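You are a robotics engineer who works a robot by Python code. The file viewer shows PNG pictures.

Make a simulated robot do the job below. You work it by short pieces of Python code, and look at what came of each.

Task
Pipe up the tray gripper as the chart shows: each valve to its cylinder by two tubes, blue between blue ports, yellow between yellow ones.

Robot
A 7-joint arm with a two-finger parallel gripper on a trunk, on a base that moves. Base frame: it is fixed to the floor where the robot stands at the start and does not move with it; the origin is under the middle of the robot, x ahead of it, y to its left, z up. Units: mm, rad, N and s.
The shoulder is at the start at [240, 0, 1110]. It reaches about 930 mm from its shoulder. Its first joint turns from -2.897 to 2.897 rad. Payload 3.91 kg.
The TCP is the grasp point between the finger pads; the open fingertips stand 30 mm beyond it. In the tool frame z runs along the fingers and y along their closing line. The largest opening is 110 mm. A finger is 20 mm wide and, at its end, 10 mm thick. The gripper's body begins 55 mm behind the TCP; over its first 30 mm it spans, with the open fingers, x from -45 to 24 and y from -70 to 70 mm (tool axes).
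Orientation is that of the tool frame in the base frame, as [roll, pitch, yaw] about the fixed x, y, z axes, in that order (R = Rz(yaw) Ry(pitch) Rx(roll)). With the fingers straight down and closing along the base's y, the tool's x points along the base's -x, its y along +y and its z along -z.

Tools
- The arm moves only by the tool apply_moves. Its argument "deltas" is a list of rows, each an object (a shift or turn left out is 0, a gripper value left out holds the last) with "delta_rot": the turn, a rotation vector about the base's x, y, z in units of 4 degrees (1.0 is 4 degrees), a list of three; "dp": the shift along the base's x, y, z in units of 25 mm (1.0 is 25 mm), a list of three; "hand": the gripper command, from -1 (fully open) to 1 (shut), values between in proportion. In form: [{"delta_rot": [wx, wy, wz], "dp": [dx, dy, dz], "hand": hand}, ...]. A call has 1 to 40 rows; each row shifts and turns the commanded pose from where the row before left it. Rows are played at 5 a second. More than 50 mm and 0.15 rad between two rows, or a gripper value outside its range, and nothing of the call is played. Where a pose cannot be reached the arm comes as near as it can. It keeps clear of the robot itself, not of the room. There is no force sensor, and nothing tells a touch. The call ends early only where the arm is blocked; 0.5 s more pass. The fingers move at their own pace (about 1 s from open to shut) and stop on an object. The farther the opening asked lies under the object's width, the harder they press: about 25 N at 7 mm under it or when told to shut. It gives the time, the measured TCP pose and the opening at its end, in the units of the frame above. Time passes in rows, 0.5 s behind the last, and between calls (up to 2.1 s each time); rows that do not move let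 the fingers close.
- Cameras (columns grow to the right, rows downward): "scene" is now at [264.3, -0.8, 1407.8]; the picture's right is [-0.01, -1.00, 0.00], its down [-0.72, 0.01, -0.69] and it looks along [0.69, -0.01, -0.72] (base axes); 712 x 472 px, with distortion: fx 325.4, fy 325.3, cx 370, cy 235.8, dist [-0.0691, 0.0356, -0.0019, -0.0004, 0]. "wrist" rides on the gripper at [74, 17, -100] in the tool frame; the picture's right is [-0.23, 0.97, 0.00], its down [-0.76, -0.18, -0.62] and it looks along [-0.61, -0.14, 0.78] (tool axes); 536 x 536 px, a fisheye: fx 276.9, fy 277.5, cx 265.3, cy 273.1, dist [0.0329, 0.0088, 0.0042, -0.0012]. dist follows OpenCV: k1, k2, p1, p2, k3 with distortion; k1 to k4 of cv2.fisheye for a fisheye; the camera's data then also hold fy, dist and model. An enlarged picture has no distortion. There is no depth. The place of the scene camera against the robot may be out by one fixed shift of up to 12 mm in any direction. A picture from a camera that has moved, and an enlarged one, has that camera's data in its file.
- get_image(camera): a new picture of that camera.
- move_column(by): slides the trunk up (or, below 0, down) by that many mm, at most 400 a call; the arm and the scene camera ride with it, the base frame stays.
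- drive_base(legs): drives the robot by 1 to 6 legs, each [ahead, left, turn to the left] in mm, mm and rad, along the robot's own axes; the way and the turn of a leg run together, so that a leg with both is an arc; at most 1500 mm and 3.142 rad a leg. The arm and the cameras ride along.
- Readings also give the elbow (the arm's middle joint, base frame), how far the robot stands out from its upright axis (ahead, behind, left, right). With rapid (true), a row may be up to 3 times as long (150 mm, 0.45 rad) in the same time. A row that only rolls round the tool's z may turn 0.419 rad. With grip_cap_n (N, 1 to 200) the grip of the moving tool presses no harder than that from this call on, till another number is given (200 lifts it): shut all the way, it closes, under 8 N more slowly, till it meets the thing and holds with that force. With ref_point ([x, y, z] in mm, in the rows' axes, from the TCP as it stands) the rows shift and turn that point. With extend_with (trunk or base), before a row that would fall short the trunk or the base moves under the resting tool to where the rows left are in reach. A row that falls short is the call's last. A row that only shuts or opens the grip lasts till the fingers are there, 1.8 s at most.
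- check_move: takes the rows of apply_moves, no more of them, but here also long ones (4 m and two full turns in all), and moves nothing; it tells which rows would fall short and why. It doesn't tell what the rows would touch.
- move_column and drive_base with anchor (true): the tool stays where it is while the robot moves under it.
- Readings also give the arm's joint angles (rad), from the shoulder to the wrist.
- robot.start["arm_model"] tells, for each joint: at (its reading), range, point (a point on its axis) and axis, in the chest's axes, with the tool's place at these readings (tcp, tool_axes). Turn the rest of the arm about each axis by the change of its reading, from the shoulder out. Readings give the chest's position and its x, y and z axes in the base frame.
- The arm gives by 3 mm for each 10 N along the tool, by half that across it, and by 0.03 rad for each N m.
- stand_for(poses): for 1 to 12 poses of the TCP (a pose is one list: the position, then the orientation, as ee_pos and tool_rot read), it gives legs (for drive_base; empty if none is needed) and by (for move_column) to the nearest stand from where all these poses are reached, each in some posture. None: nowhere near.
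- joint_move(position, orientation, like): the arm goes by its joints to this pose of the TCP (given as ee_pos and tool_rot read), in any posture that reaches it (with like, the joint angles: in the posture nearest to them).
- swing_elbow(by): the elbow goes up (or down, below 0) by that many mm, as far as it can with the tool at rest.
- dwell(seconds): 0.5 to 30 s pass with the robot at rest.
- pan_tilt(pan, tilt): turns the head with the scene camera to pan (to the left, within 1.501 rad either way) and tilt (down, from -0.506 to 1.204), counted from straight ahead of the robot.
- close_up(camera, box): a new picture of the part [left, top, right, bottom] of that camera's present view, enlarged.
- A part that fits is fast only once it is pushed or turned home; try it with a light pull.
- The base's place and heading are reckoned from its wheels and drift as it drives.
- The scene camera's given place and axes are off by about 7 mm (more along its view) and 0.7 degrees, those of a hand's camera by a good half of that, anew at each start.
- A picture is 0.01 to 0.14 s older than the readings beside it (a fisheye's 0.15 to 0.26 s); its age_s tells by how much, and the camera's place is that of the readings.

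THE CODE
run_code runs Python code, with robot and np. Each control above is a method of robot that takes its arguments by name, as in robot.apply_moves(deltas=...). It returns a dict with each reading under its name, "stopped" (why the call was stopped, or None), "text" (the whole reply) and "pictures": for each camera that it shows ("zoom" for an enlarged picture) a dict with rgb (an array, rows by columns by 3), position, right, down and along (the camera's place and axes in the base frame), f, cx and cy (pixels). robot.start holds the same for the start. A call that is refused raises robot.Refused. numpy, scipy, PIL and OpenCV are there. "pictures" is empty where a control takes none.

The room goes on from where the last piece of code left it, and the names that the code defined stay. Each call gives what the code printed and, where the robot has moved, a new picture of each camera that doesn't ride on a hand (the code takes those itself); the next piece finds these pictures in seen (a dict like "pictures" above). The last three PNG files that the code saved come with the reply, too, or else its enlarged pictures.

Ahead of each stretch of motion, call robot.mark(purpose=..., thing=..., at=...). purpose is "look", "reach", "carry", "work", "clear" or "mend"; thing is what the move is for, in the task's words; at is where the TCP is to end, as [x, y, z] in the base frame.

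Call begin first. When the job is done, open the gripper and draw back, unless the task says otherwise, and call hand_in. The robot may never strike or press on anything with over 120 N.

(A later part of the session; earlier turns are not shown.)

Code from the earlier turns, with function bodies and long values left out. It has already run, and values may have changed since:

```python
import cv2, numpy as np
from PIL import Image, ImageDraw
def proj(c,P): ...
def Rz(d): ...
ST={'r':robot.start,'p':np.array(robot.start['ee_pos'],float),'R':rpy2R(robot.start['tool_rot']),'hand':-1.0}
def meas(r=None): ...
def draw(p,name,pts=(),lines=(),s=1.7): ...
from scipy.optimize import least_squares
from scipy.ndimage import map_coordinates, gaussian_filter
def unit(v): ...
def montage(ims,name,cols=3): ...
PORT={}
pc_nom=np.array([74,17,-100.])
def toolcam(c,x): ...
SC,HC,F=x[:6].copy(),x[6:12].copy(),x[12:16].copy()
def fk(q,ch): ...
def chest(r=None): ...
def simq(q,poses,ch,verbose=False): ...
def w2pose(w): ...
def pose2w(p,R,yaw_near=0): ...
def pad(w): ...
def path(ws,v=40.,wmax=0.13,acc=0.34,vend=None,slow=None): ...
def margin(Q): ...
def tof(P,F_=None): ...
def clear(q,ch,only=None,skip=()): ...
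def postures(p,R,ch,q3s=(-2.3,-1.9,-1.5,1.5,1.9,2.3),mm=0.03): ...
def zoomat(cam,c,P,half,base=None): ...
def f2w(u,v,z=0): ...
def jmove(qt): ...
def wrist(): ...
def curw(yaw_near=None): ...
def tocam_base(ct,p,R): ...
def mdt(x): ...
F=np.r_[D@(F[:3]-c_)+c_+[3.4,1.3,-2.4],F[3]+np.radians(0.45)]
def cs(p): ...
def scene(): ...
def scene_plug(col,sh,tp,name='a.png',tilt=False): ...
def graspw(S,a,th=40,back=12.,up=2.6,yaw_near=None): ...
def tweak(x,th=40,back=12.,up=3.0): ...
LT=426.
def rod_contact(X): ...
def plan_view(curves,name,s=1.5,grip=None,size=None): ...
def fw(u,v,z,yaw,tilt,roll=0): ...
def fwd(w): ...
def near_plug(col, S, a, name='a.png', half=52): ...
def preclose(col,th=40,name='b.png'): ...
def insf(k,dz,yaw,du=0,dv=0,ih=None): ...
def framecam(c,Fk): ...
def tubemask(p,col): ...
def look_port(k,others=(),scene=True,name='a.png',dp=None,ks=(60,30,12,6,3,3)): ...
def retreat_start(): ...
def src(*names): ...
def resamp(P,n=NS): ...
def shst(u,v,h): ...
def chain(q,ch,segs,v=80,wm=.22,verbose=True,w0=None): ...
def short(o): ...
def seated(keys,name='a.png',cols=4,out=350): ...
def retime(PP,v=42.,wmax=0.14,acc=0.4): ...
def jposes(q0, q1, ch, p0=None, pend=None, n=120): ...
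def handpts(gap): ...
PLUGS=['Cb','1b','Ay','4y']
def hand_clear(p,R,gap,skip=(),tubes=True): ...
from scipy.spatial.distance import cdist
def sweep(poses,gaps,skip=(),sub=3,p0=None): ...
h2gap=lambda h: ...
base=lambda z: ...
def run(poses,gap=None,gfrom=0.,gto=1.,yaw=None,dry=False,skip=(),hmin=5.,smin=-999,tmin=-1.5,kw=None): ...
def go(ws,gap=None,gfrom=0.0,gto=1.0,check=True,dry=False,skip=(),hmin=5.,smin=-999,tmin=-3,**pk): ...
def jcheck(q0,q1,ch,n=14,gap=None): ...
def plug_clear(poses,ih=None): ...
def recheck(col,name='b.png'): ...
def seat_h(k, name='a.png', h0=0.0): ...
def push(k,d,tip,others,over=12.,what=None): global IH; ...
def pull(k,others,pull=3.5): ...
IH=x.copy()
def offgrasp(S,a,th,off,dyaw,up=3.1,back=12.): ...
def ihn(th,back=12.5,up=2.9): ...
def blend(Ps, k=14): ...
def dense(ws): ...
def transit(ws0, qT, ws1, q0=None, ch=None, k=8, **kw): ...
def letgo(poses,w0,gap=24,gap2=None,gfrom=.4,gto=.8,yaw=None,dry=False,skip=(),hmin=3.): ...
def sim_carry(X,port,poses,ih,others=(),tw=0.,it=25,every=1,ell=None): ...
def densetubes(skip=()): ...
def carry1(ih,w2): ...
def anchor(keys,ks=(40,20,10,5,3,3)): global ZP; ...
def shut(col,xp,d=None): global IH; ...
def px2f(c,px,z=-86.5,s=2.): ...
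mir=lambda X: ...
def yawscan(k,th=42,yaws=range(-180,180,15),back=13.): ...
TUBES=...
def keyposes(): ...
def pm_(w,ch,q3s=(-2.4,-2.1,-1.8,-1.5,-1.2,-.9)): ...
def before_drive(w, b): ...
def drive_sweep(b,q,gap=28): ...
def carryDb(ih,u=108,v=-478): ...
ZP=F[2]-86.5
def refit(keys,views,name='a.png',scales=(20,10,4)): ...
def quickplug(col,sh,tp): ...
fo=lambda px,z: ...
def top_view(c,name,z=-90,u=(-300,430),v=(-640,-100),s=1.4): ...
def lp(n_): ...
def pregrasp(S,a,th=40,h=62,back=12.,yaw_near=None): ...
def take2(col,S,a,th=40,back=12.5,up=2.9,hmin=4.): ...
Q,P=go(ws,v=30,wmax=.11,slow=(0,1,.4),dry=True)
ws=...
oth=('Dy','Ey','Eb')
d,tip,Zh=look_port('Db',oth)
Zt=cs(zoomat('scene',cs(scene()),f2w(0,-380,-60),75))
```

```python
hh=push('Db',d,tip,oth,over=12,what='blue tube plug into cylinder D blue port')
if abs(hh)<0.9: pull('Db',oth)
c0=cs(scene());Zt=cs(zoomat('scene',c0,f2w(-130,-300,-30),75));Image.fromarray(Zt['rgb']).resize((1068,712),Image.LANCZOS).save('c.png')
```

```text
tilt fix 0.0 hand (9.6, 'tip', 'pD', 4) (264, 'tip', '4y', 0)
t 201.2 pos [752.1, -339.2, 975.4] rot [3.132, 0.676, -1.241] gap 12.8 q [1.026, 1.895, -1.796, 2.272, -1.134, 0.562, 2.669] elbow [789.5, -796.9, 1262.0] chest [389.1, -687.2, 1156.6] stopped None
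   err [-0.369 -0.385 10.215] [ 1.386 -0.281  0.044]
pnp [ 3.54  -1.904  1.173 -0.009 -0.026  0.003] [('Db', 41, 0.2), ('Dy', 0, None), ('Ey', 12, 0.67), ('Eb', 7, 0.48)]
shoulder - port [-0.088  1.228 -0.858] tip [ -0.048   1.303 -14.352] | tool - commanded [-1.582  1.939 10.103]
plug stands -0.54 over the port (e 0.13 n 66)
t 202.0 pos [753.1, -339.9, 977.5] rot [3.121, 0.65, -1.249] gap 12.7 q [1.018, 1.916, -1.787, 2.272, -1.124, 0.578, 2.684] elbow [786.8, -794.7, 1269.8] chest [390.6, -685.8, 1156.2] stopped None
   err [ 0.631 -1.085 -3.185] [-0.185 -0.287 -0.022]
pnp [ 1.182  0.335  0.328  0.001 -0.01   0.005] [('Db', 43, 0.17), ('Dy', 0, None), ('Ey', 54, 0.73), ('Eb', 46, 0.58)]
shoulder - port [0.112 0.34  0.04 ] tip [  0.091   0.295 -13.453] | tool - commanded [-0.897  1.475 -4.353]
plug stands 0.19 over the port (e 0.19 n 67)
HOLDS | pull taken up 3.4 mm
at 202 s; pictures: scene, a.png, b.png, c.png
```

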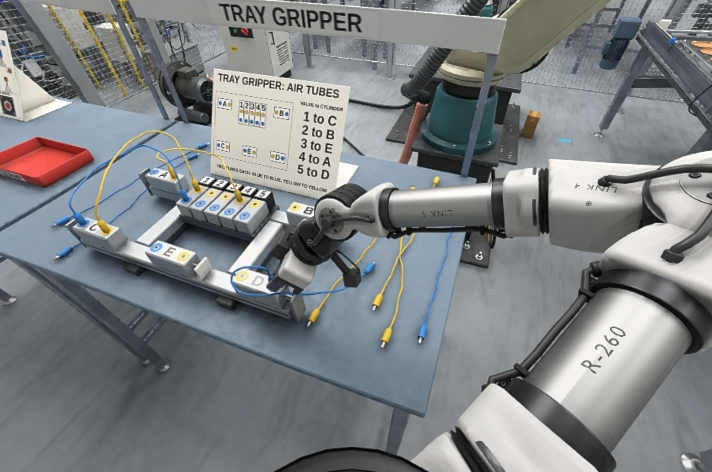

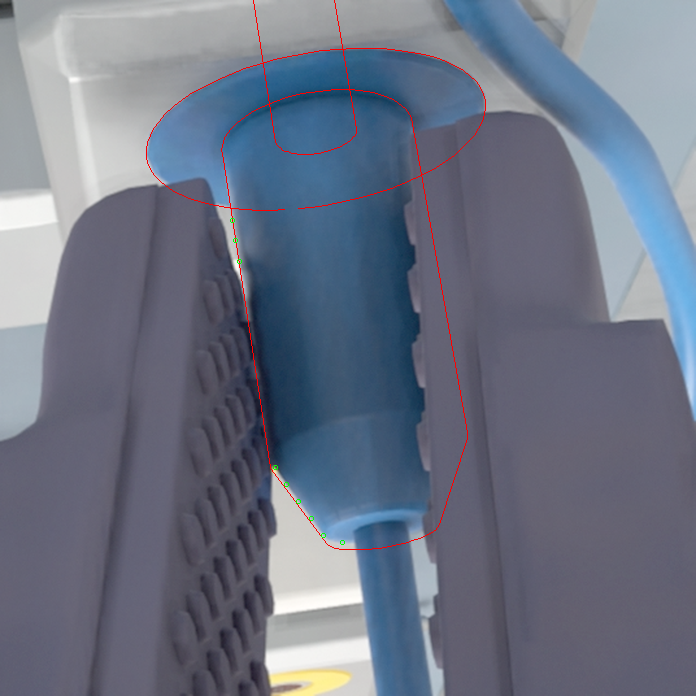

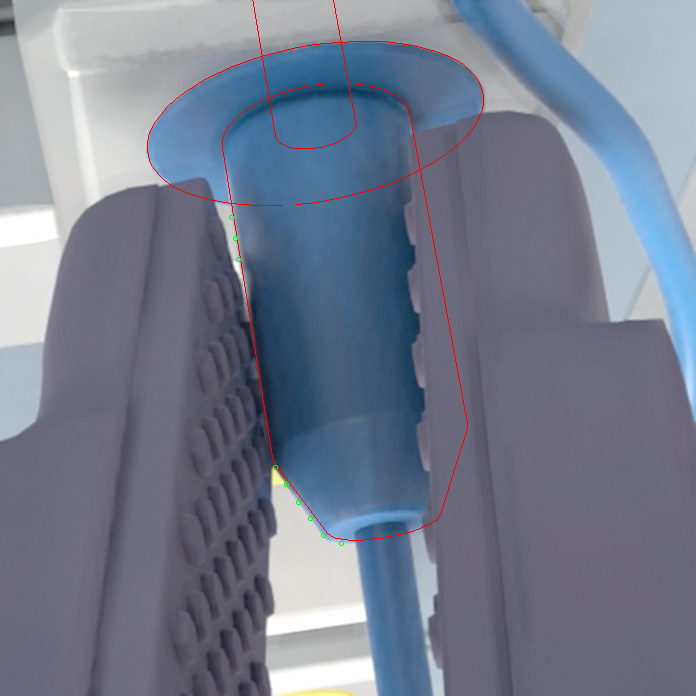

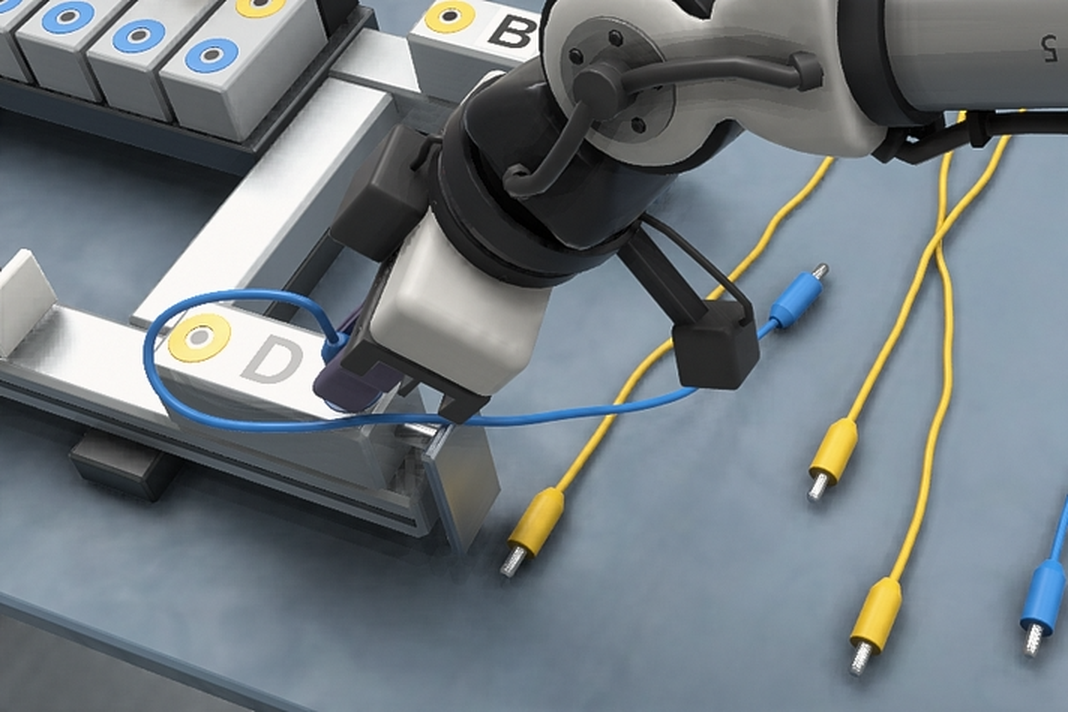

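```python
S,a=scene_plug('b',(373,264.5),(375,262),name='b.png');S2b,a2b=S,a
tl=tof(S-30*a)
X0=resamp([[-189,-252,30],[-191,-244,56],[-205,-215,66],[-228,-200,50],[-245,-222,28],[-228,-262,12],[-195,-300,0],[-150,-335,-35],[-100,-362,-72],tl])
cw=framecam(tocam_base(toolcam(wrist(),HC),*ST['tool']),F);Zw=framecam(Zt,F)
def fit_free(X0,cams,col,scales=(15,8,4)):
    # as fit_tube, but the far end is a plug lying on the table
    DT=[cv2.distanceTransform(1-tubemask(c,col),cv2.DIST_L2,5) for c in cams];l=LT/(len(X0)-1);X=X0.copy();te=unit(X0[-1]-X0[-2])
    for sc in scales:
        def f(y):
            P=np.vstack([X[0],y.reshape(-1,3),X[-1]]);E=np.diff(P,axis=0);T=np.vstack([[0,0,1],E/np.linalg.norm(E,axis=1,keepdims=True),te]);r=[]
            for c,D in zip(cams,DT):
                uv=proj(c,P);d=map_coordinates(D,[uv[:,1],uv[:,0]],order=1,mode='constant',cval=0)*np.linalg.norm(P-c['position'],axis=1)/c['f'];r.append(sc*np.sqrt(np.log1p((d/sc)**2)))
            return np.concatenate(r+[(np.linalg.norm(E,axis=1)-l)*1.5,np.diff(T,axis=0).ravel()*sc*.9,rod_contact(P[1:-1]),(P-X0).ravel()*.03])
        X=np.vstack([X[0],least_squares(f,X[1:-1].ravel(),max_nfev=30).x.reshape(-1,3),X[-1]])
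    return X
X=fit_free(X0,[Zw,cw],'b');print(X[::2].round().astype(int).tolist());TUBES['5b']=X
montage([draw(c,None,lines=[proj(c,X)],s=600/c['rgb'].shape[0]) for c in(Zw,cw)],'a.png',2)
for th in(40,45,50):
    w=graspw(S,a,th,12.5,2.9,yaw_near=170);p,R=w2pose(w);Xh,N=handpts(26);m=(N=='body');print(th,fwd(w),hand_clear(p,R,26),cdist(tof(Xh[m]@R.T+p),resamp(X,80)).min().round())
```

```text
plug [ 934.585 -428.912  853.604] az -9.0 el 0.0 e 0.24 frame [ -12. -383.  -86.]
[[-189, -252, 30], [-192, -223, 51], [-195, -188, 36], [-213, -181, 8], [-221, -216, -1], [-208, -253, -1], [-189, -288, -2], [-168, -317, -19], [-142, -336, -41], [-113, -349, -65], [-78, -363, -77], [-41, -375, -86]]
40 [ -23.8 -379.3  -83.6  164.8  -50.     0. ] ((35.7, 'body', 'pD'), 0.7, (-1, 'body', '5b')) 2.0
45 [ -23.8 -379.3  -84.2  164.8  -45.     0. ] ((39.8, 'body', 'pD'), 0.7, (8, 'body', '5b')) 9.0
50 [ -23.8 -379.3  -84.8  164.8  -40.     0. ] ((45.0, 'body', 'pD'), 0.7, (12, 'tip', '5b')) 17.0
at 202 s; pictures: b.png, a.png
```

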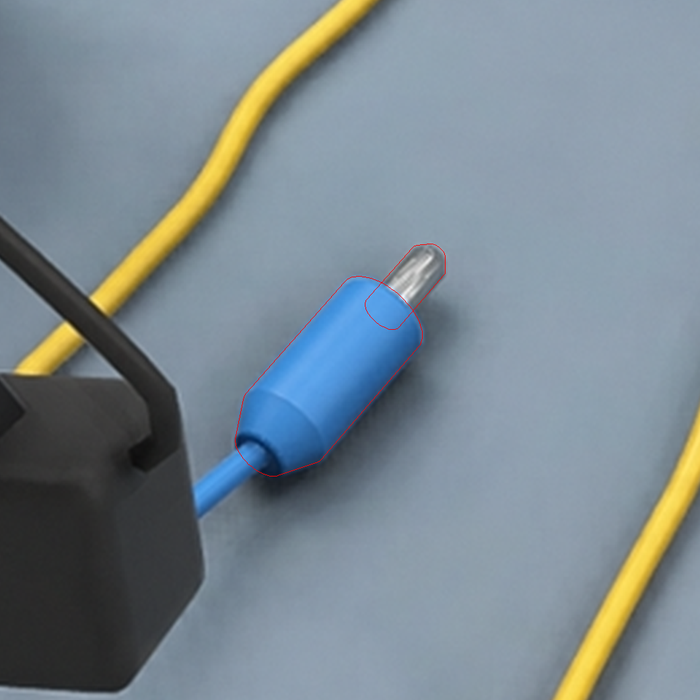

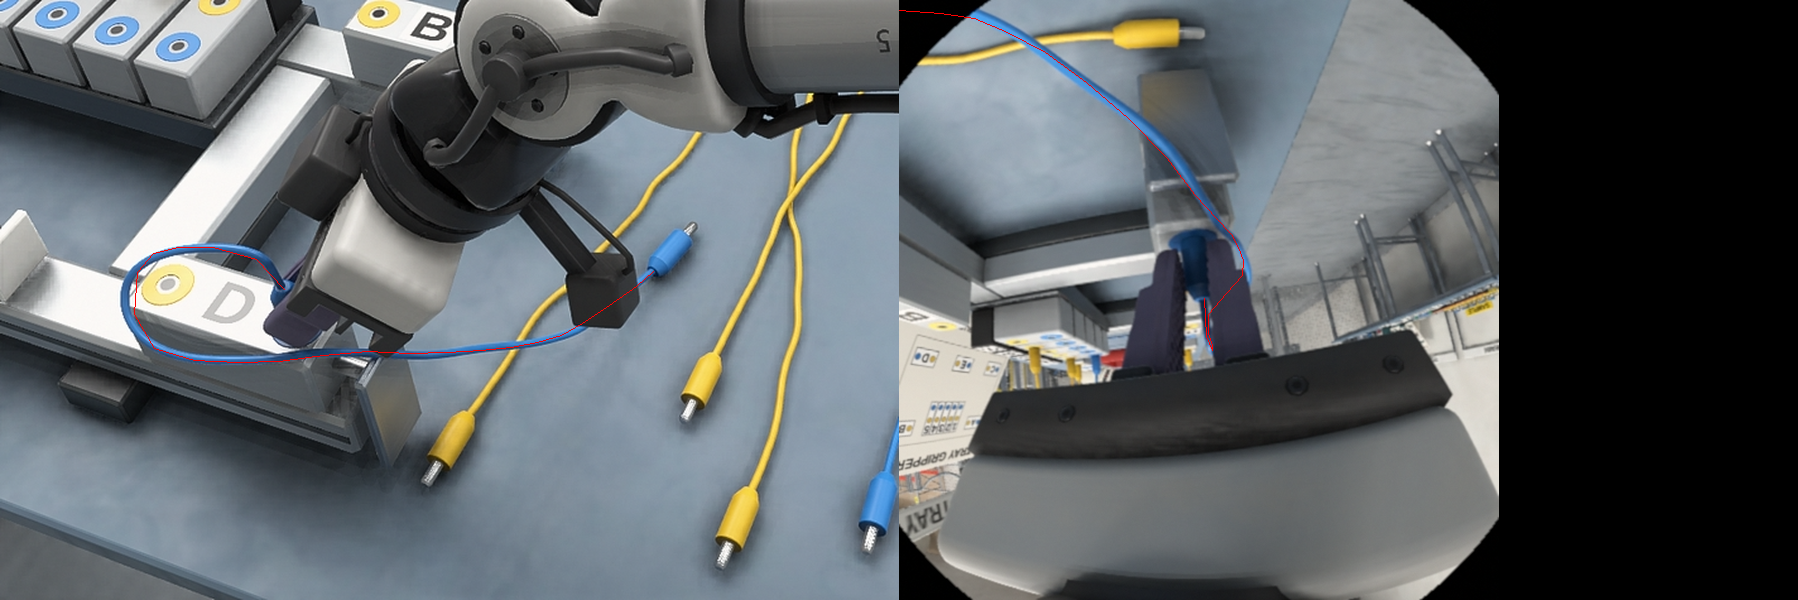

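```python
def plugpts(): return [np.array([[*PORT[k],z] for z in(2,9,16,23)],float) for k in PLUGS]
th=45;ih=ihn(th);wg=graspw(S,a,th,12.5,2.9,yaw_near=170)
def c5b(y,ih,wg):
    y0=fwd(wg)[3];Y=lambda f:y0+(y-y0)*f
    return [wg+np.r_[Rz(np.degrees(F[3]))@[-20,-8,60],0,4,0],fw(-110,-420,130,Y(.2),-25),fw(-95,-420,245,Y(.45),0),fw(10,-370,235,Y(.7),22),fw(40,-230,185,Y(.9),38),insf('5b',105,y,18,-35,ih),insf('5b',50,y,2,-4,ih),insf('5b',26,y,ih=ih)]
out={}
for y in(20,380):
    ws=c5b(y,ih,wg);P3=path([wg]+ws+[insf('5b',0,y,ih=ih)],v=40);Xs,tw=sim_carry(TUBES['5b'],'Db',[w2pose(wg)]+P3,ih,densetubes(('5b',))+plugpts(),it=20);out[y]=Xs;print(y,len(P3),'twist',np.degrees(tw).round(),Xs[-1][::3].round().astype(int).tolist())
montage([plan_view([(X,(150,150,150)) for X in Xs[::4]]+[(Xs[-1],(255,0,0))],None,s=1.2).crop((600,100,1440,700)) for Xs in out.values()],'a.png',2)
```

```text
20 33 twist -45.0 [[-189, -252, 30], [-157, -262, 74], [-101, -273, 76], [-45, -265, 65], [0, -229, 64], [12, -175, 76], [-9, -122, 81], [-39, -87, 49]]
380 40 twist 129.0 [[-189, -252, 30], [-172, -215, 62], [-159, -164, 39], [-154, -115, 9], [-145, -59, 3], [-116, -23, 35], [-74, -39, 68], [-44, -80, 49]]
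at 202 s; pictures: a.png
```

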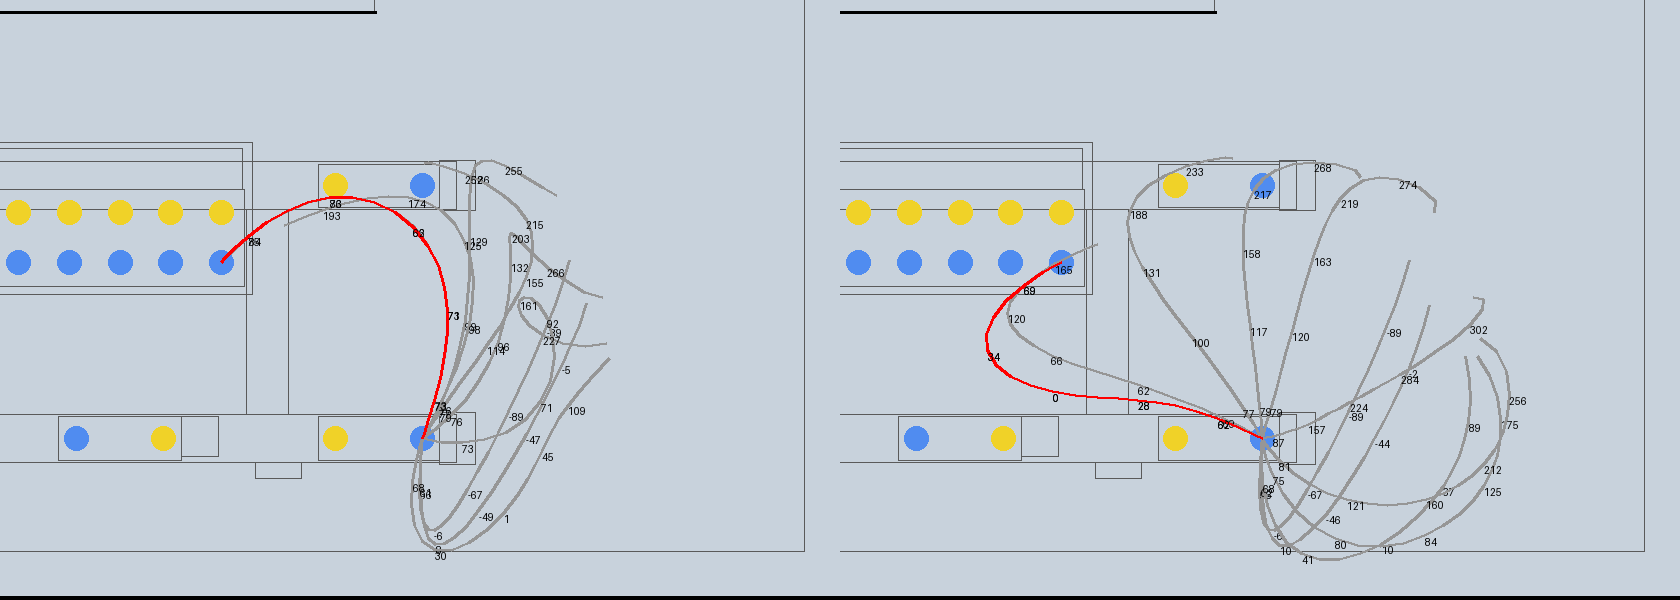

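```python
def options(wp,segs,q3s=(-1.4,-1.7,-2.0,-2.3),qfrom=None,ch=None):
    ch=ch or chest();res=[]
    for q0 in postures(*w2pose(pad(wp)),ch,q3s,0.08):
        o,qe=chain(q0,ch,segs,w0=wp)
        if max(t[1] for t in o)<2:
            j=jcheck(qfrom,q0,ch) if qfrom is not None else {};print(q0.round(2),short(o),qe.round(2),{k:j[k] for k in('dev','len','hand')} if j else '');res.append(q0)
    return res
ws=c5b(20,ih,wg);St,at=mdt(ih)
print('span',[round(np.linalg.norm(tof(p+R@(St-30*at))-[-189,-252,30])) for p,R in path([wg]+ws)[::3]])
w_,zt=retreat_start();print(fwd(w_))
wr=[w_,w_+np.r_[-20*zt+[0,0,16],0,0,0],fw(-168,-305,115,108,30)]
Q,E=simq(ST['r']['joint angles'],path(wr),chest());print(E.max(),Q[-1].round(2))
wp=pregrasp(S,a,45,yaw_near=170)
res=options(wp,[('g',[wg]),('c',ws)],qfrom=Q[-1])
```

```text
span [219, 178, 186, 230, 280, 297, 318, 306, 286, 240, 225]
[-187.7 -255.7   13.3  103.    37.5    1.2]
0.012448459863576126 [ 1.17  1.99 -1.47  2.2  -0.87  0.96  2.5 ]
Traceback (most recent call last):
  File "code159", line 14, in <module>
    res=options(wp,[('g',[wg]),('c',ws)],qfrom=Q[-1])
  File "code159", line 4, in options
    o,qe=chain(q0,ch,segs,w0=wp)
         ~~~~~^^^^^^^^^^^^^^^^^^
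  File "code108", line 5, in chain
    c=min(clear(q_,ch,'arm') for q_ in Q);out.append((name,round(E.max()),round(M[:,3:].min(),2),int(M[:,3:].min(0).argmin())+4,round(np.abs(Q[:,0]).max(),2),round(float(c[0])),round(np.abs(np.diff(Q,axis=0)).max(),2)))
                                                                                                                                                                                       ~~~~~~~~~~~~~~~~~~~~~~~~~~~~~^^
ValueError: zero-size array to reduction operation maximum which has no identity
at 202 s; pictures: none, as the robot has not moved
```

```python
def chain(q,ch,segs,v=70,wm=.2,w0=None):
    out=[]
    for name,ws in segs:
        P=path(([w0] if w0 is not None else [])+ws,v=v,wmax=wm,acc=5);q00=np.array(q,float);Q,E=simq(q,P,ch);q=Q[-1];w0=ws[-1];M=margin(Q)
        c=min(clear(q_,ch,'arm') for q_ in Q);out.append((name,round(E.max()),round(M[:,3:].min(),2),int(M[:,3:].min(0).argmin())+4,round(np.abs(Q[:,0]).max(),2),round(float(c[0])),round(np.abs(np.diff(np.vstack([q00,Q]),axis=0)).max(),2)))
    return out,q
res=options(wp,[('g',[wg]),('c',ws)],qfrom=Q[-1])
```

```text
[ 0.88  1.38 -1.7   2.27  0.6  -1.9  -1.27] g:0/0.16(J6)/0.9/28/0.1 c:0/0.01(J6)/1.1/75/0.4 [ 0.3   1.74 -1.73  1.83  0.9  -1.39  1.67] {'dev': 189, 'len': 577, 'hand': ((25.5, 'tip', 'pB', 21), 62.7, (49, 'body', '5b', 23))}
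[ 0.72  1.95 -2.    2.27  0.94 -1.48 -0.84] g:0/0.33(J4)/0.7/28/0.1 c:0/0.23(J4)/1.2/75/0.4 [ 0.22  2.   -1.96  1.83  1.06 -1.17  1.83] {'dev': 160, 'len': 496, 'hand': ((17.3, 'tip', 'pB', 21), 62.7, (49, 'body', '5b', 23))}
at 202 s; pictures: none, as the robot has not moved
```

```python
ch=chest();q=ST['r']['joint angles']
for re_ in(fw(-168,-305,115,108,30),fw(-150,-340,130,115,30),fw(-120,-400,140,120,25),fw(-140,-420,120,110,35)):
    Q,E=simq(q,path(wr[:2]+[re_]),ch)
    for h,tl in((62,0),(110,0),(110,10)):
        w=pregrasp(S,a,45,h,yaw_near=170);w[4]+=tl
        for q0 in postures(*w2pose(w),ch,(-1.9,-2.1),0.08):
            if q0[5]<0: j=jcheck(Q[-1],q0,ch);print(fwd(re_)[:3],h,tl,q0.round(2),j['dev'],j['sink'],j['len'],j['hand'],j['arm'])
```

```text
[-168. -305.  115.] 62 0 [ 0.79  1.79 -1.9   2.27  0.86 -1.62 -0.95] 168 0 517 ((16.5, 'tip', 'pB', 21), 62.7, (49, 'body', '5b', 23)) 66
[-168. -305.  115.] 62 0 [ 0.65  2.08 -2.1   2.27  0.99 -1.36 -0.75] 156 0 480 ((18.1, 'tip', 'pB', 21), 62.7, (49, 'body', '5b', 23)) 66
[-168. -305.  115.] 110 0 [ 0.77  2.06 -1.9   2.29  1.06 -1.45 -0.89] 163 0 485 ((48.6, 'tip', 'pB', 21), 110.7, (81, 'tip', '5b', 1)) 108
[-150. -340.  130.] 62 0 [ 0.79  1.79 -1.9   2.27  0.86 -1.62 -0.95] 187 0 531 ((14.0, 'tip', 'pB', 20), 62.7, (49, 'body', '5b', 23)) 66
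[-150. -340.  130.] 62 0 [ 0.65  2.08 -2.1   2.27  0.99 -1.36 -0.75] 183 0 504 ((15.9, 'tip', 'pB', 21), 62.7, (49, 'body', '5b', 23)) 66
[-150. -340.  130.] 110 0 [ 0.77  2.06 -1.9   2.29  1.06 -1.45 -0.89] 185 0 504 ((46.9, 'tip', 'pB', 21), 110.7, (89, 'body', '5b', 23)) 108
[-120. -400.  140.] 62 0 [ 0.79  1.79 -1.9   2.27  0.86 -1.62 -0.95] 219 0 556 ((11.2, 'tip', 'pB', 20), 62.7, (49, 'body', '5b', 23)) 66
[-120. -400.  140.] 62 0 [ 0.65  2.08 -2.1   2.27  0.99 -1.36 -0.75] 216 0 536 ((12.5, 'tip', 'pB', 20), 62.7, (49, 'body', '5b', 23)) 66
[-120. -400.  140.] 110 0 [ 0.77  2.06 -1.9   2.29  1.06 -1.45 -0.89] 220 0 533 ((46.2, 'tip', 'pB', 21), 110.7, (89, 'body', '5b', 23)) 108
[-140. -420.  120.] 62 0 [ 0.79  1.79 -1.9   2.27  0.86 -1.62 -0.95] 208 0 519 ((13.9, 'tip', 'pB', 20), 62.7, (49, 'body', '5b', 23)) 66
[-140. -420.  120.] 62 0 [ 0.65  2.08 -2.1   2.27  0.99 -1.36 -0.75] 197 0 495 ((11.7, 'tip', 'pB', 20), 61.3, (49, 'body', '5b', 23)) 66
[-140. -420.  120.] 110 0 [ 0.77  2.06 -1.9   2.29  1.06 -1.45 -0.89] 200 0 490 ((44.2, 'tip', 'pB', 20), 110.7, (89, 'body', '5b', 23)) 108
at 202 s; pictures: none, as the robot has not moved
```

```python
def jgo(qT,yaw,dmax=190,hmin=20):
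    j=jcheck(np.array(ST['r']['joint angles']),qT,chest());print(j);assert j['dev']<dmax and j['sink']<45 and j['hand'][0][0]>hmin and j['hand'][1]>15 and j['hand'][2][0]>10 and j['arm']>20 and j['tubes'][0]>5
    r=jmove(qT);ST['yaw']=yaw+np.degrees(F[3])
    if r['stopped']: ST['p'],ST['R']=meas(r);raise RuntimeError(r['stopped'])
    return r
P=path(wr,v=36,slow=(1,0,.45))
robot.mark(purpose='clear',thing='blue plug in cylinder D',at=[float(v) for v in P[-1][0]])
r=letgo(P,w_,22,28,yaw=108,skip=('Db','D','5b'))
S,a=scene_plug('b',(373,264.5),(375,262),name='b.png') if False else (S,a)
w=pregrasp(S,a,45,100,yaw_near=170);qT=[q0 for q0 in postures(*w2pose(w),chest(),(-1.93,),0.05) if q0[5]<0][0]
robot.mark(purpose='reach',thing='free plug of the blue tube from cylinder D',at=[float(v) for v in w2pose(graspw(S,a,45,yaw_near=170))[0]])
r=jgo(qT,w[3]-np.degrees(F[3]))
S,a=near_plug('b',S,a)
```

```text
rows 9 | sim err 0.0 marg [1.69 0.18 0.8  0.29 1.76 1.04 0.33] end [ 1.17  1.99 -1.47  2.2  -0.87  0.96  2.5 ] 
  hand (12.5, 'tip', 'pD', 0) (30.1, 'tip', 'plug Db', 0) table 100.9 tubes (261, 'tip', '4y', 0) (28, 'tip', '5b', 0) | arm 110 ('flange', 'pD') tubes (264, 'finger', '4y') | every row is in reach
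t 204.5 pos [776.0, -382.2, 1082.1] rot [3.139, 0.525, -1.15] gap 28.1 q [1.162, 1.93, -1.442, 2.194, -0.918, 1.012, 2.55] elbow [757.3, -831.8, 1285.1] chest [388.6, -687.3, 1154.9] stopped None
   err [-1.025  0.072  1.015]
{'dev': 165, 'sink': 0, 'tubes': (81, 'body', '5b'), 'hand': ((40.5, 'tip', 'pB', 21), 100.7, (80, 'body', '5b', 23)), 'len': 503, 'arm': 99}
t 209.0 pos [890.4, -422.5, 976.2] rot [-3.136, -0.785, -0.162] gap 28.1 q [0.773, 2.009, -1.895, 2.288, 1.026, -1.485, -0.897] elbow [804.3, -714.1, 1292.8] chest [389.7, -685.6, 1153.6] stopped None
   wanted [ 0.749  2.053 -1.93   2.282  1.045 -1.443 -0.877] err [ 0.453 -0.521 -0.874]
plug [ 936.02  -434.103  852.269] az -8.6 el -0.3 e 0.07 n 106 frame [ -11. -388.  -88.]
at 209 s; pictures: scene, a.png
```

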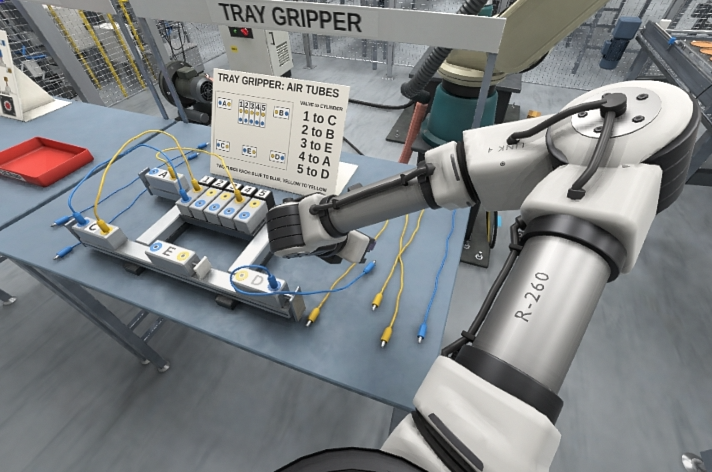

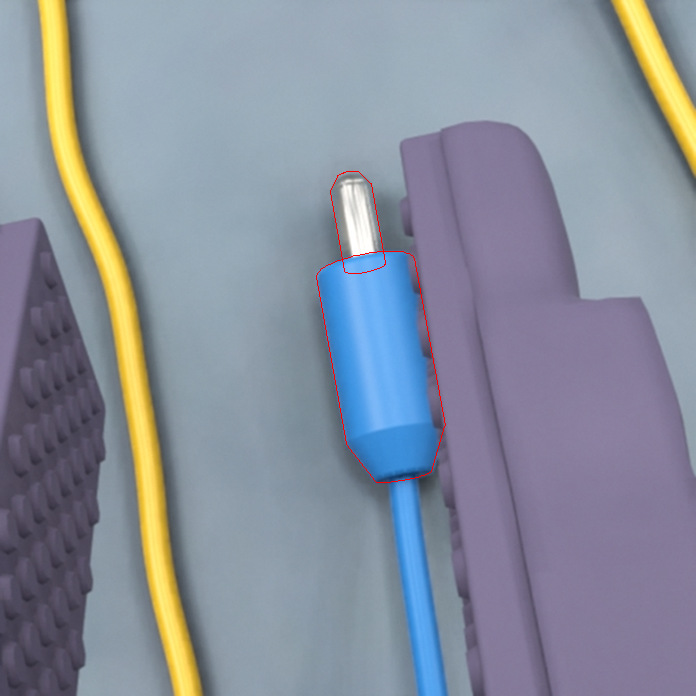

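```python
def take3(col,S,a,th=40,back=12.5,up=3.0,hmin=4.,look=True,wz=.35,skip=()):
    if look: S,a=near_plug(col,S,a,name='c.png')
    el=np.degrees(np.arcsin(a[2]));flat=abs(el)<3.5;a=unit(a*[1,1,0]) if flat else a
    if flat:
        zb=wz*S[2]+(1-wz)*(ZP-(meas(ST['r'])[0][2]-ST['p'][2]));cp=ST['p']+ST['R']@pc_nom;S=cp+(S-cp)*(zb-cp[2])/(S[2]-cp[2]);print('aim',S)
    wg=graspw(S,a,th,back,up);wg[2]+=-back*a[2];h=curw()[2]-wg[2]
    go([wg],v=16 if h<75 else 24,hmin=hmin,tmin=-3.5,skip=skip,slow=None if h<75 else (0,.6,.5))
    x=preclose(col,th=th+(0 if flat else el),name='a.png');want=up+10*(np.cos(np.radians(th))-np.cos(np.radians(40)))
    d=tweak(x,th,back,want);d=d-(d@ST['R'][:,1])*ST['R'][:,1]*(abs(d@ST['R'][:,1])<2.5);d[2]=np.clip(d[2],-2.5,0)
    if d[2]>-0.7: d[2]=0
    if np.hypot(*d[:2])<1.5: d[:2]=0
    print('last tweak',d);assert np.linalg.norm(d)<7 and abs(x[4])<.2,'look first'
    return shut(col,x,d)
x=take3('b',S,a,45,look=False,skip=('5b',))
```

```text
aim [ 935.632 -434.114  853.705]
rows 8 | sim err 0.0 marg [2.09 0.16 0.44 0.28 1.84 0.52 2.1 ] end [ 0.7   1.84 -2.13  2.21  0.78 -1.45 -0.81] 
  hand (40.8, 'body', 'pD', 4) table 0.9 tubes (277, 'body', '4y', 0) | arm 32 ('flange', 'pD') tubes (277, 'body', '4y') | every row is in reach
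t 211.0 pos [901.9, -429.2, 878.0] rot [3.137, -0.789, -0.148] gap 28.1 q [0.733, 1.77, -2.089, 2.204, 0.75, -1.506, -0.86] elbow [829.7, -708.7, 1213.0] chest [390.3, -686.1, 1157.3] stopped None
   err [-0.395 -0.109  0.672] [-0.214 -0.177 -0.099]
in hand: shoulder [ 6.966 -3.835 40.662] angle 43.73 side -0.40 | tips 12.5 behind shoulder, axis 2.3 below tips, y at grip -3.71 e 0.17 310
last tweak [0.574 3.665 0.   ]
t 211.9 pos [902.7, -425.4, 878.6] rot [3.137, -0.789, -0.148] gap 12.3 q [0.724, 1.768, -2.086, 2.196, 0.754, -1.508, -0.862] elbow [833.9, -705.6, 1211.3] chest [390.4, -686.1, 1157.3] stopped None
in hand: shoulder [ 6.938 -0.099 40.326] angle 44.18 side -0.31 | tips 12.2 behind shoulder, axis 2.2 below tips, y at grip -0.00 e 0.32 152
at 212 s; pictures: scene, a.png, b.png
```

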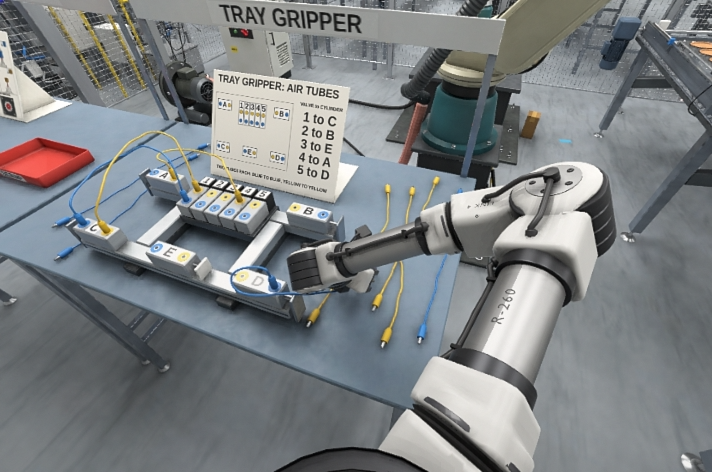

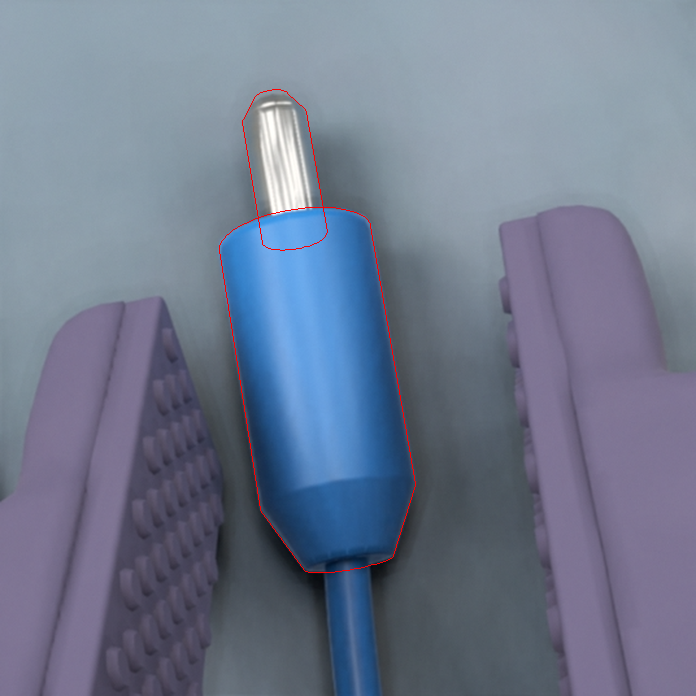

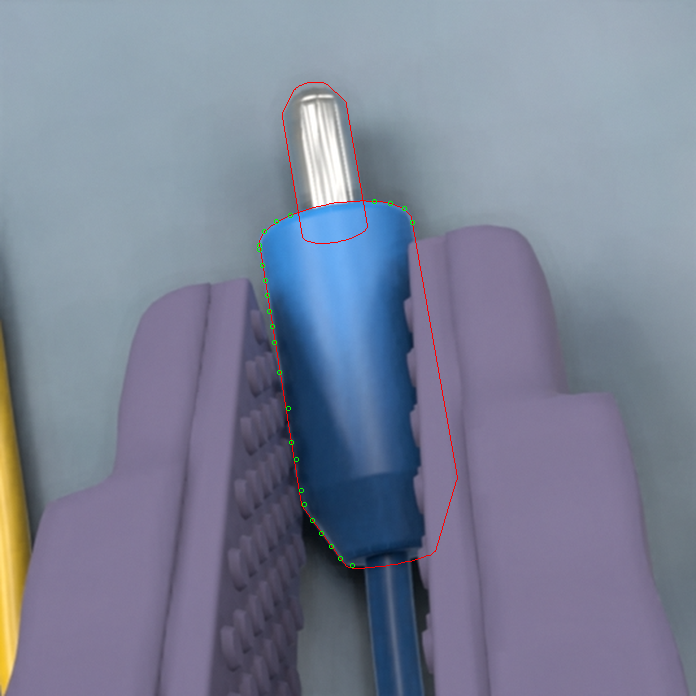

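```python
wg=curw();ws=c5b(20,IH,wg)
Q,P=go(ws,v=32,wmax=.13,slow=(0,1,.4),dry=True,skip=('5b',))
robot.mark(purpose='carry',thing='blue tube plug to valve 5 blue port',at=[float(v) for v in w2pose(pad(ws[-1]))[0]])
r=go(ws[:3],v=30,skip=('5b',),tmin=-3)
c0=cs(scene());Zt=cs(zoomat('scene',c0,f2w(-150,-330,100),120));Image.fromarray(Zt['rgb']).resize((1424,950),Image.LANCZOS).save('a.png')
Image.fromarray(wrist()['rgb']).resize((804,804),Image.LANCZOS).save('b.png')
```

```text
rows 36 | sim err 0.1 marg [1.72 0.   0.49 0.22 0.71 0.2  1.19] end [ 0.23  1.99 -1.96  1.83  1.07 -1.16  1.82] 
  hand (31.7, 'tip', 'valves', 35) table 3.4 tubes (50, 'tip', '4y', 35) | arm 37 ('flange', 'pD') tubes (51, 'finger', '4y') | every row is in reach
rows 17 | sim err 0.1 marg [1.74 0.11 0.49 0.22 0.72 0.22 2.04] end [ 1.12  2.04 -1.19  1.86  2.14 -1.76 -0.51] 
  hand (41.0, 'body', 'pD', 1) table 2.9 tubes (277, 'body', '4y', 0) | arm 36 ('flange', 'pD') tubes (278, 'body', '4y') | every row is in reach
t 215.7 pos [855.2, -475.6, 1215.6] rot [3.139, -0.003, -1.291] gap 12.3 q [1.086, 1.974, -1.143, 1.85, 2.093, -1.836, -0.468] elbow [761.3, -807.8, 1310.5] chest [390.0, -685.7, 1155.5] stopped None
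   err [-0.635 -0.538  0.496] [-0.206  0.095 -0.063]
at 216 s; pictures: scene, a.png, b.png
```

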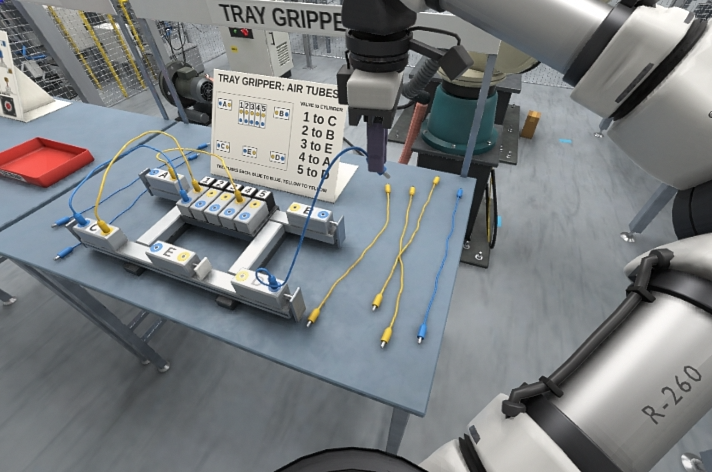

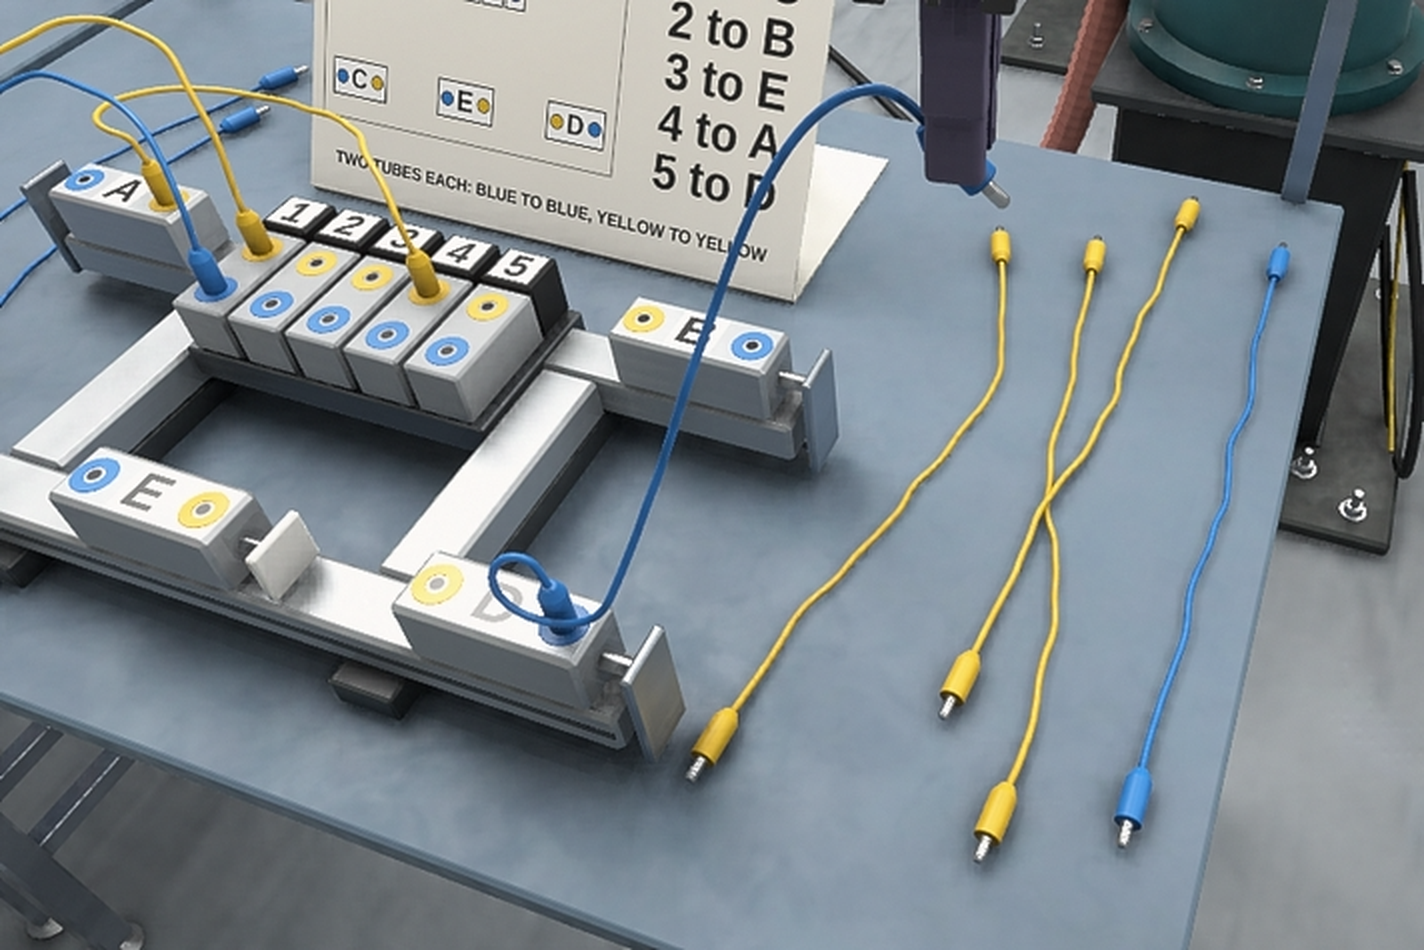

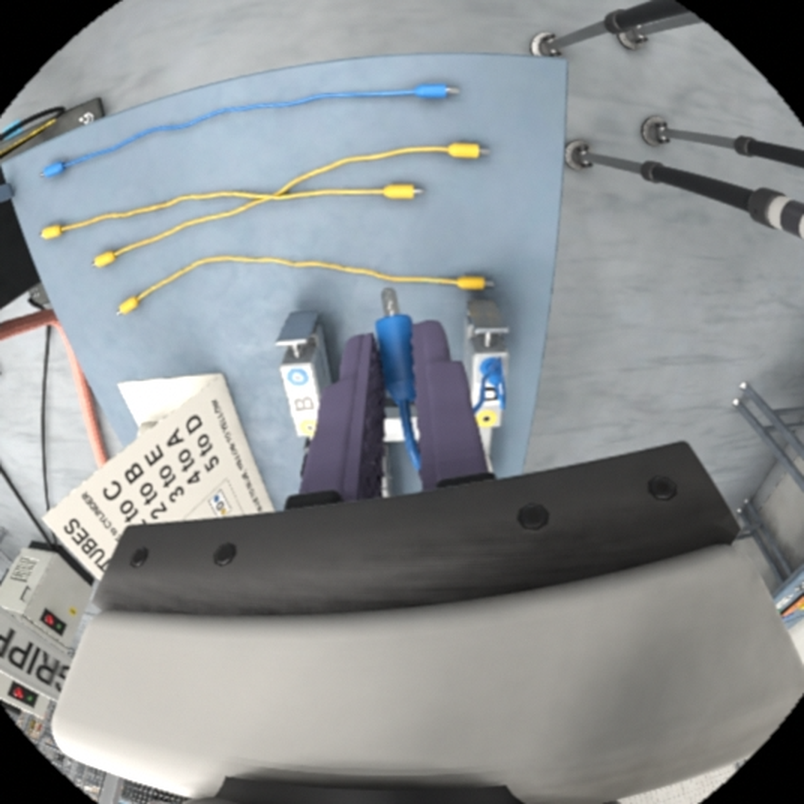

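```python
ws2=[fw(-230,-415,245,85,0),fw(-345,-335,240,65,0),fw(-378,-250,240,50,0)]
print('span',[round(np.linalg.norm(tof(p+R@(mdt(IH)[0]-30*mdt(IH)[1]))-[-189,-252,30])) for p,R in [(ST['p'],ST['R'])]+path([curw()]+ws2)[::2]])
Q,P=go(ws2,v=30,dry=True,skip=('5b',))
robot.mark(purpose='mend',thing='open the curl in the blue tube at cylinder D',at=[float(v) for v in P[-1][0]])
r=go(ws2,v=30,skip=('5b',))
c0=cs(scene());Zt=cs(zoomat('scene',c0,f2w(-230,-260,60),120));Image.fromarray(Zt['rgb']).resize((1424,950),Image.LANCZOS).save('a.png')
Image.fromarray(wrist()['rgb']).resize((804,804),Image.LANCZOS).save('b.png')
```

```text
span [289, 287, 276, 274, 274, 279, 284]
rows 16 | sim err 0.0 marg [1.61 0.01 1.43 0.27 0.41 0.18 1.69] end [ 0.5   2.15 -1.04  2.14  2.34 -1.64  1.31] 
  hand (257.3, 'tip', 'plug Db', 9) table 333.5 tubes (430, 'tip', '4y', 0) | arm 344 ('upper', 'table') tubes (433, 'finger', '4y') | every row is in reach
rows 16 | sim err 0.0 marg [1.61 0.01 1.43 0.27 0.41 0.18 1.69] end [ 0.5   2.15 -1.04  2.14  2.34 -1.64  1.31] 
  hand (257.3, 'tip', 'plug Db', 9) table 333.5 tubes (430, 'tip', '4y', 0) | arm 344 ('upper', 'table') tubes (433, 'finger', '4y') | every row is in reach
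t 219.2 pos [555.6, -335.7, 1209.9] rot [-3.141, -0.007, -2.162] gap 12.3 q [0.396, 2.005, -0.997, 2.136, 2.258, -1.763, 1.422] elbow [793.0, -589.6, 1323.6] chest [390.1, -685.5, 1155.4] stopped None
   err [-0.581  0.81  -0.204] [-0.352  0.195 -0.052]
at 219 s; pictures: scene, a.png, b.png
```

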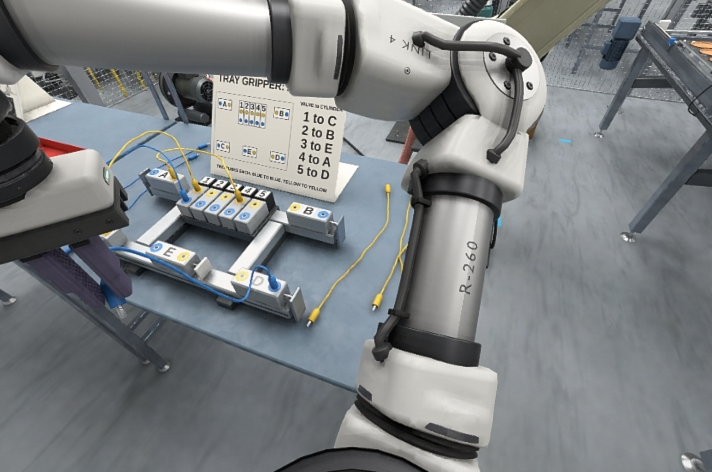

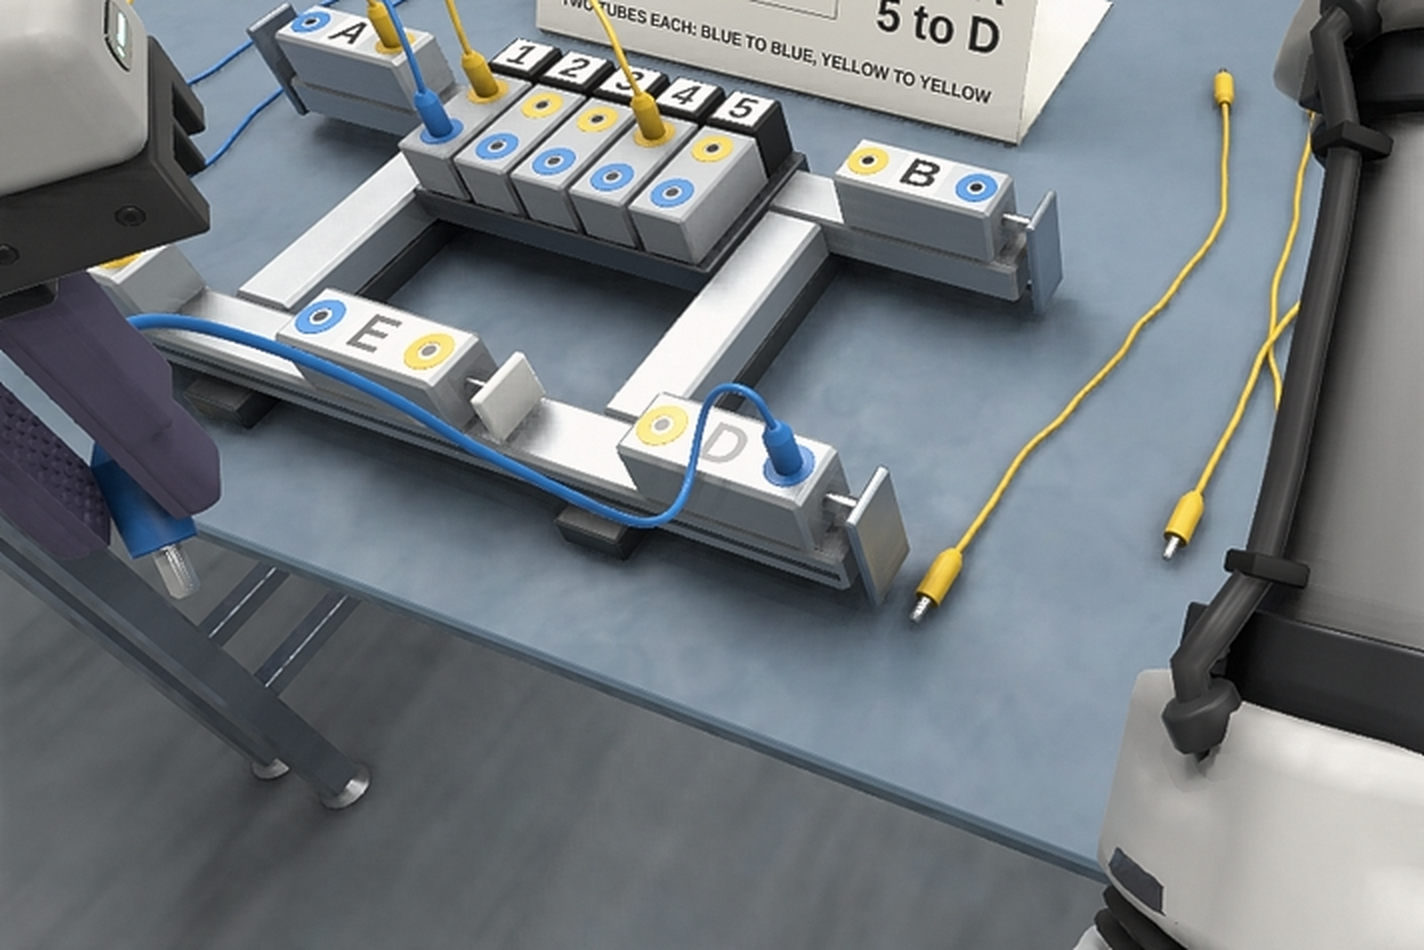

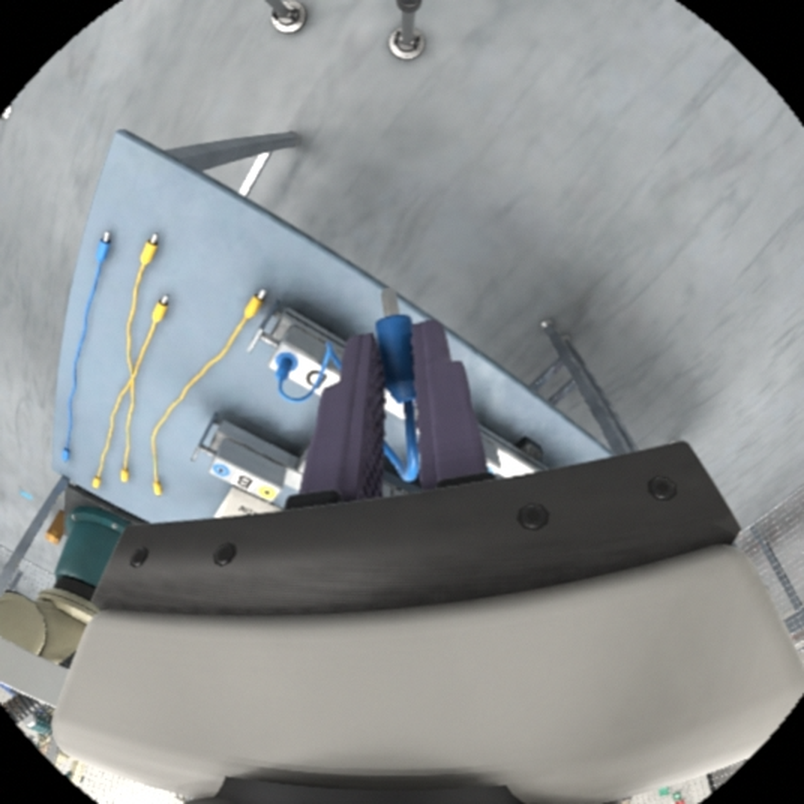

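```python
def spans(P,port,ih=None):
    St,at=mdt(IH if ih is None else ih);return [round(np.linalg.norm(tof(p+R@(St-30*at))-np.r_[PORT[port],30])) for p,R in P]
ws3=[fw(-305,-175,290,35,12),fw(-140,-130,305,15,22),fw(20,-205,255,-5,25),fw(78,-262,200,-15,28)]
ws4=[fw(45,-190,160,-22,36),insf('5b',90,-27,12,-28),insf('5b',48,-30,1,-3),insf('5b',26,-30)]
Q,P=go(ws3+ws4,v=34,slow=(0,1,.4),dry=True,skip=('5b',));print(spans(P[::2],'Db'))
for i in range(0,len(P),3): print(fwd(pose2w(*P[i],0)).round().astype(int),Q[i].round(2))
```

```text
rows 30 | sim err 0.1 marg [2.33 0.   0.64 0.44 0.62 0.21 0.8 ] end [-0.12  1.81 -1.92  1.28  1.28 -1.78  2.21] 
  hand (31.7, 'tip', 'valves', 29) table 123.2 tubes (44, 'tip', '4y', 29) | arm 110 ('flange', 'E') tubes (38, 'finger', '4y') | every row is in reach
[287, 297, 306, 308, 317, 323, 323, 326, 332, 320, 291, 258, 231, 227, 225]
[-374 -244  244   49    1    0] [ 0.4   2.02 -0.99  2.12  2.24 -1.76  1.43]
[-325 -188  283   38   10    0] [ 0.37  2.11 -1.05  1.94  2.11 -1.77  1.45]
[-234 -144  300   26   18    0] [ 0.34  2.16 -1.18  1.74  1.92 -1.76  1.44]
[-135 -131  305   14   22    0] [ 0.32  2.16 -1.32  1.55  1.78 -1.74  1.4 ]
[ -44 -165  284    3   24    0] [ 0.38  2.12 -1.4   1.45  1.7  -1.72  1.4 ]
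[  34 -216  247   -7   25    0] [ 0.46  2.07 -1.49  1.41  1.61 -1.67  1.43]
[  74 -251  188  -17   30    0] [ 0.5   2.02 -1.6   1.46  1.5  -1.61  1.6 ]
[  33 -175  151  -23   38    0] [ 0.25  1.99 -1.74  1.44  1.39 -1.68  1.89]
[ -29 -116  108  -27   44    0] [ 0.02  1.93 -1.85  1.42  1.33 -1.78  2.12]
[-43 -86  59 -30  44   0] [-0.11  1.84 -1.91  1.29  1.3  -1.79  2.19]
at 219 s; pictures: scene
```

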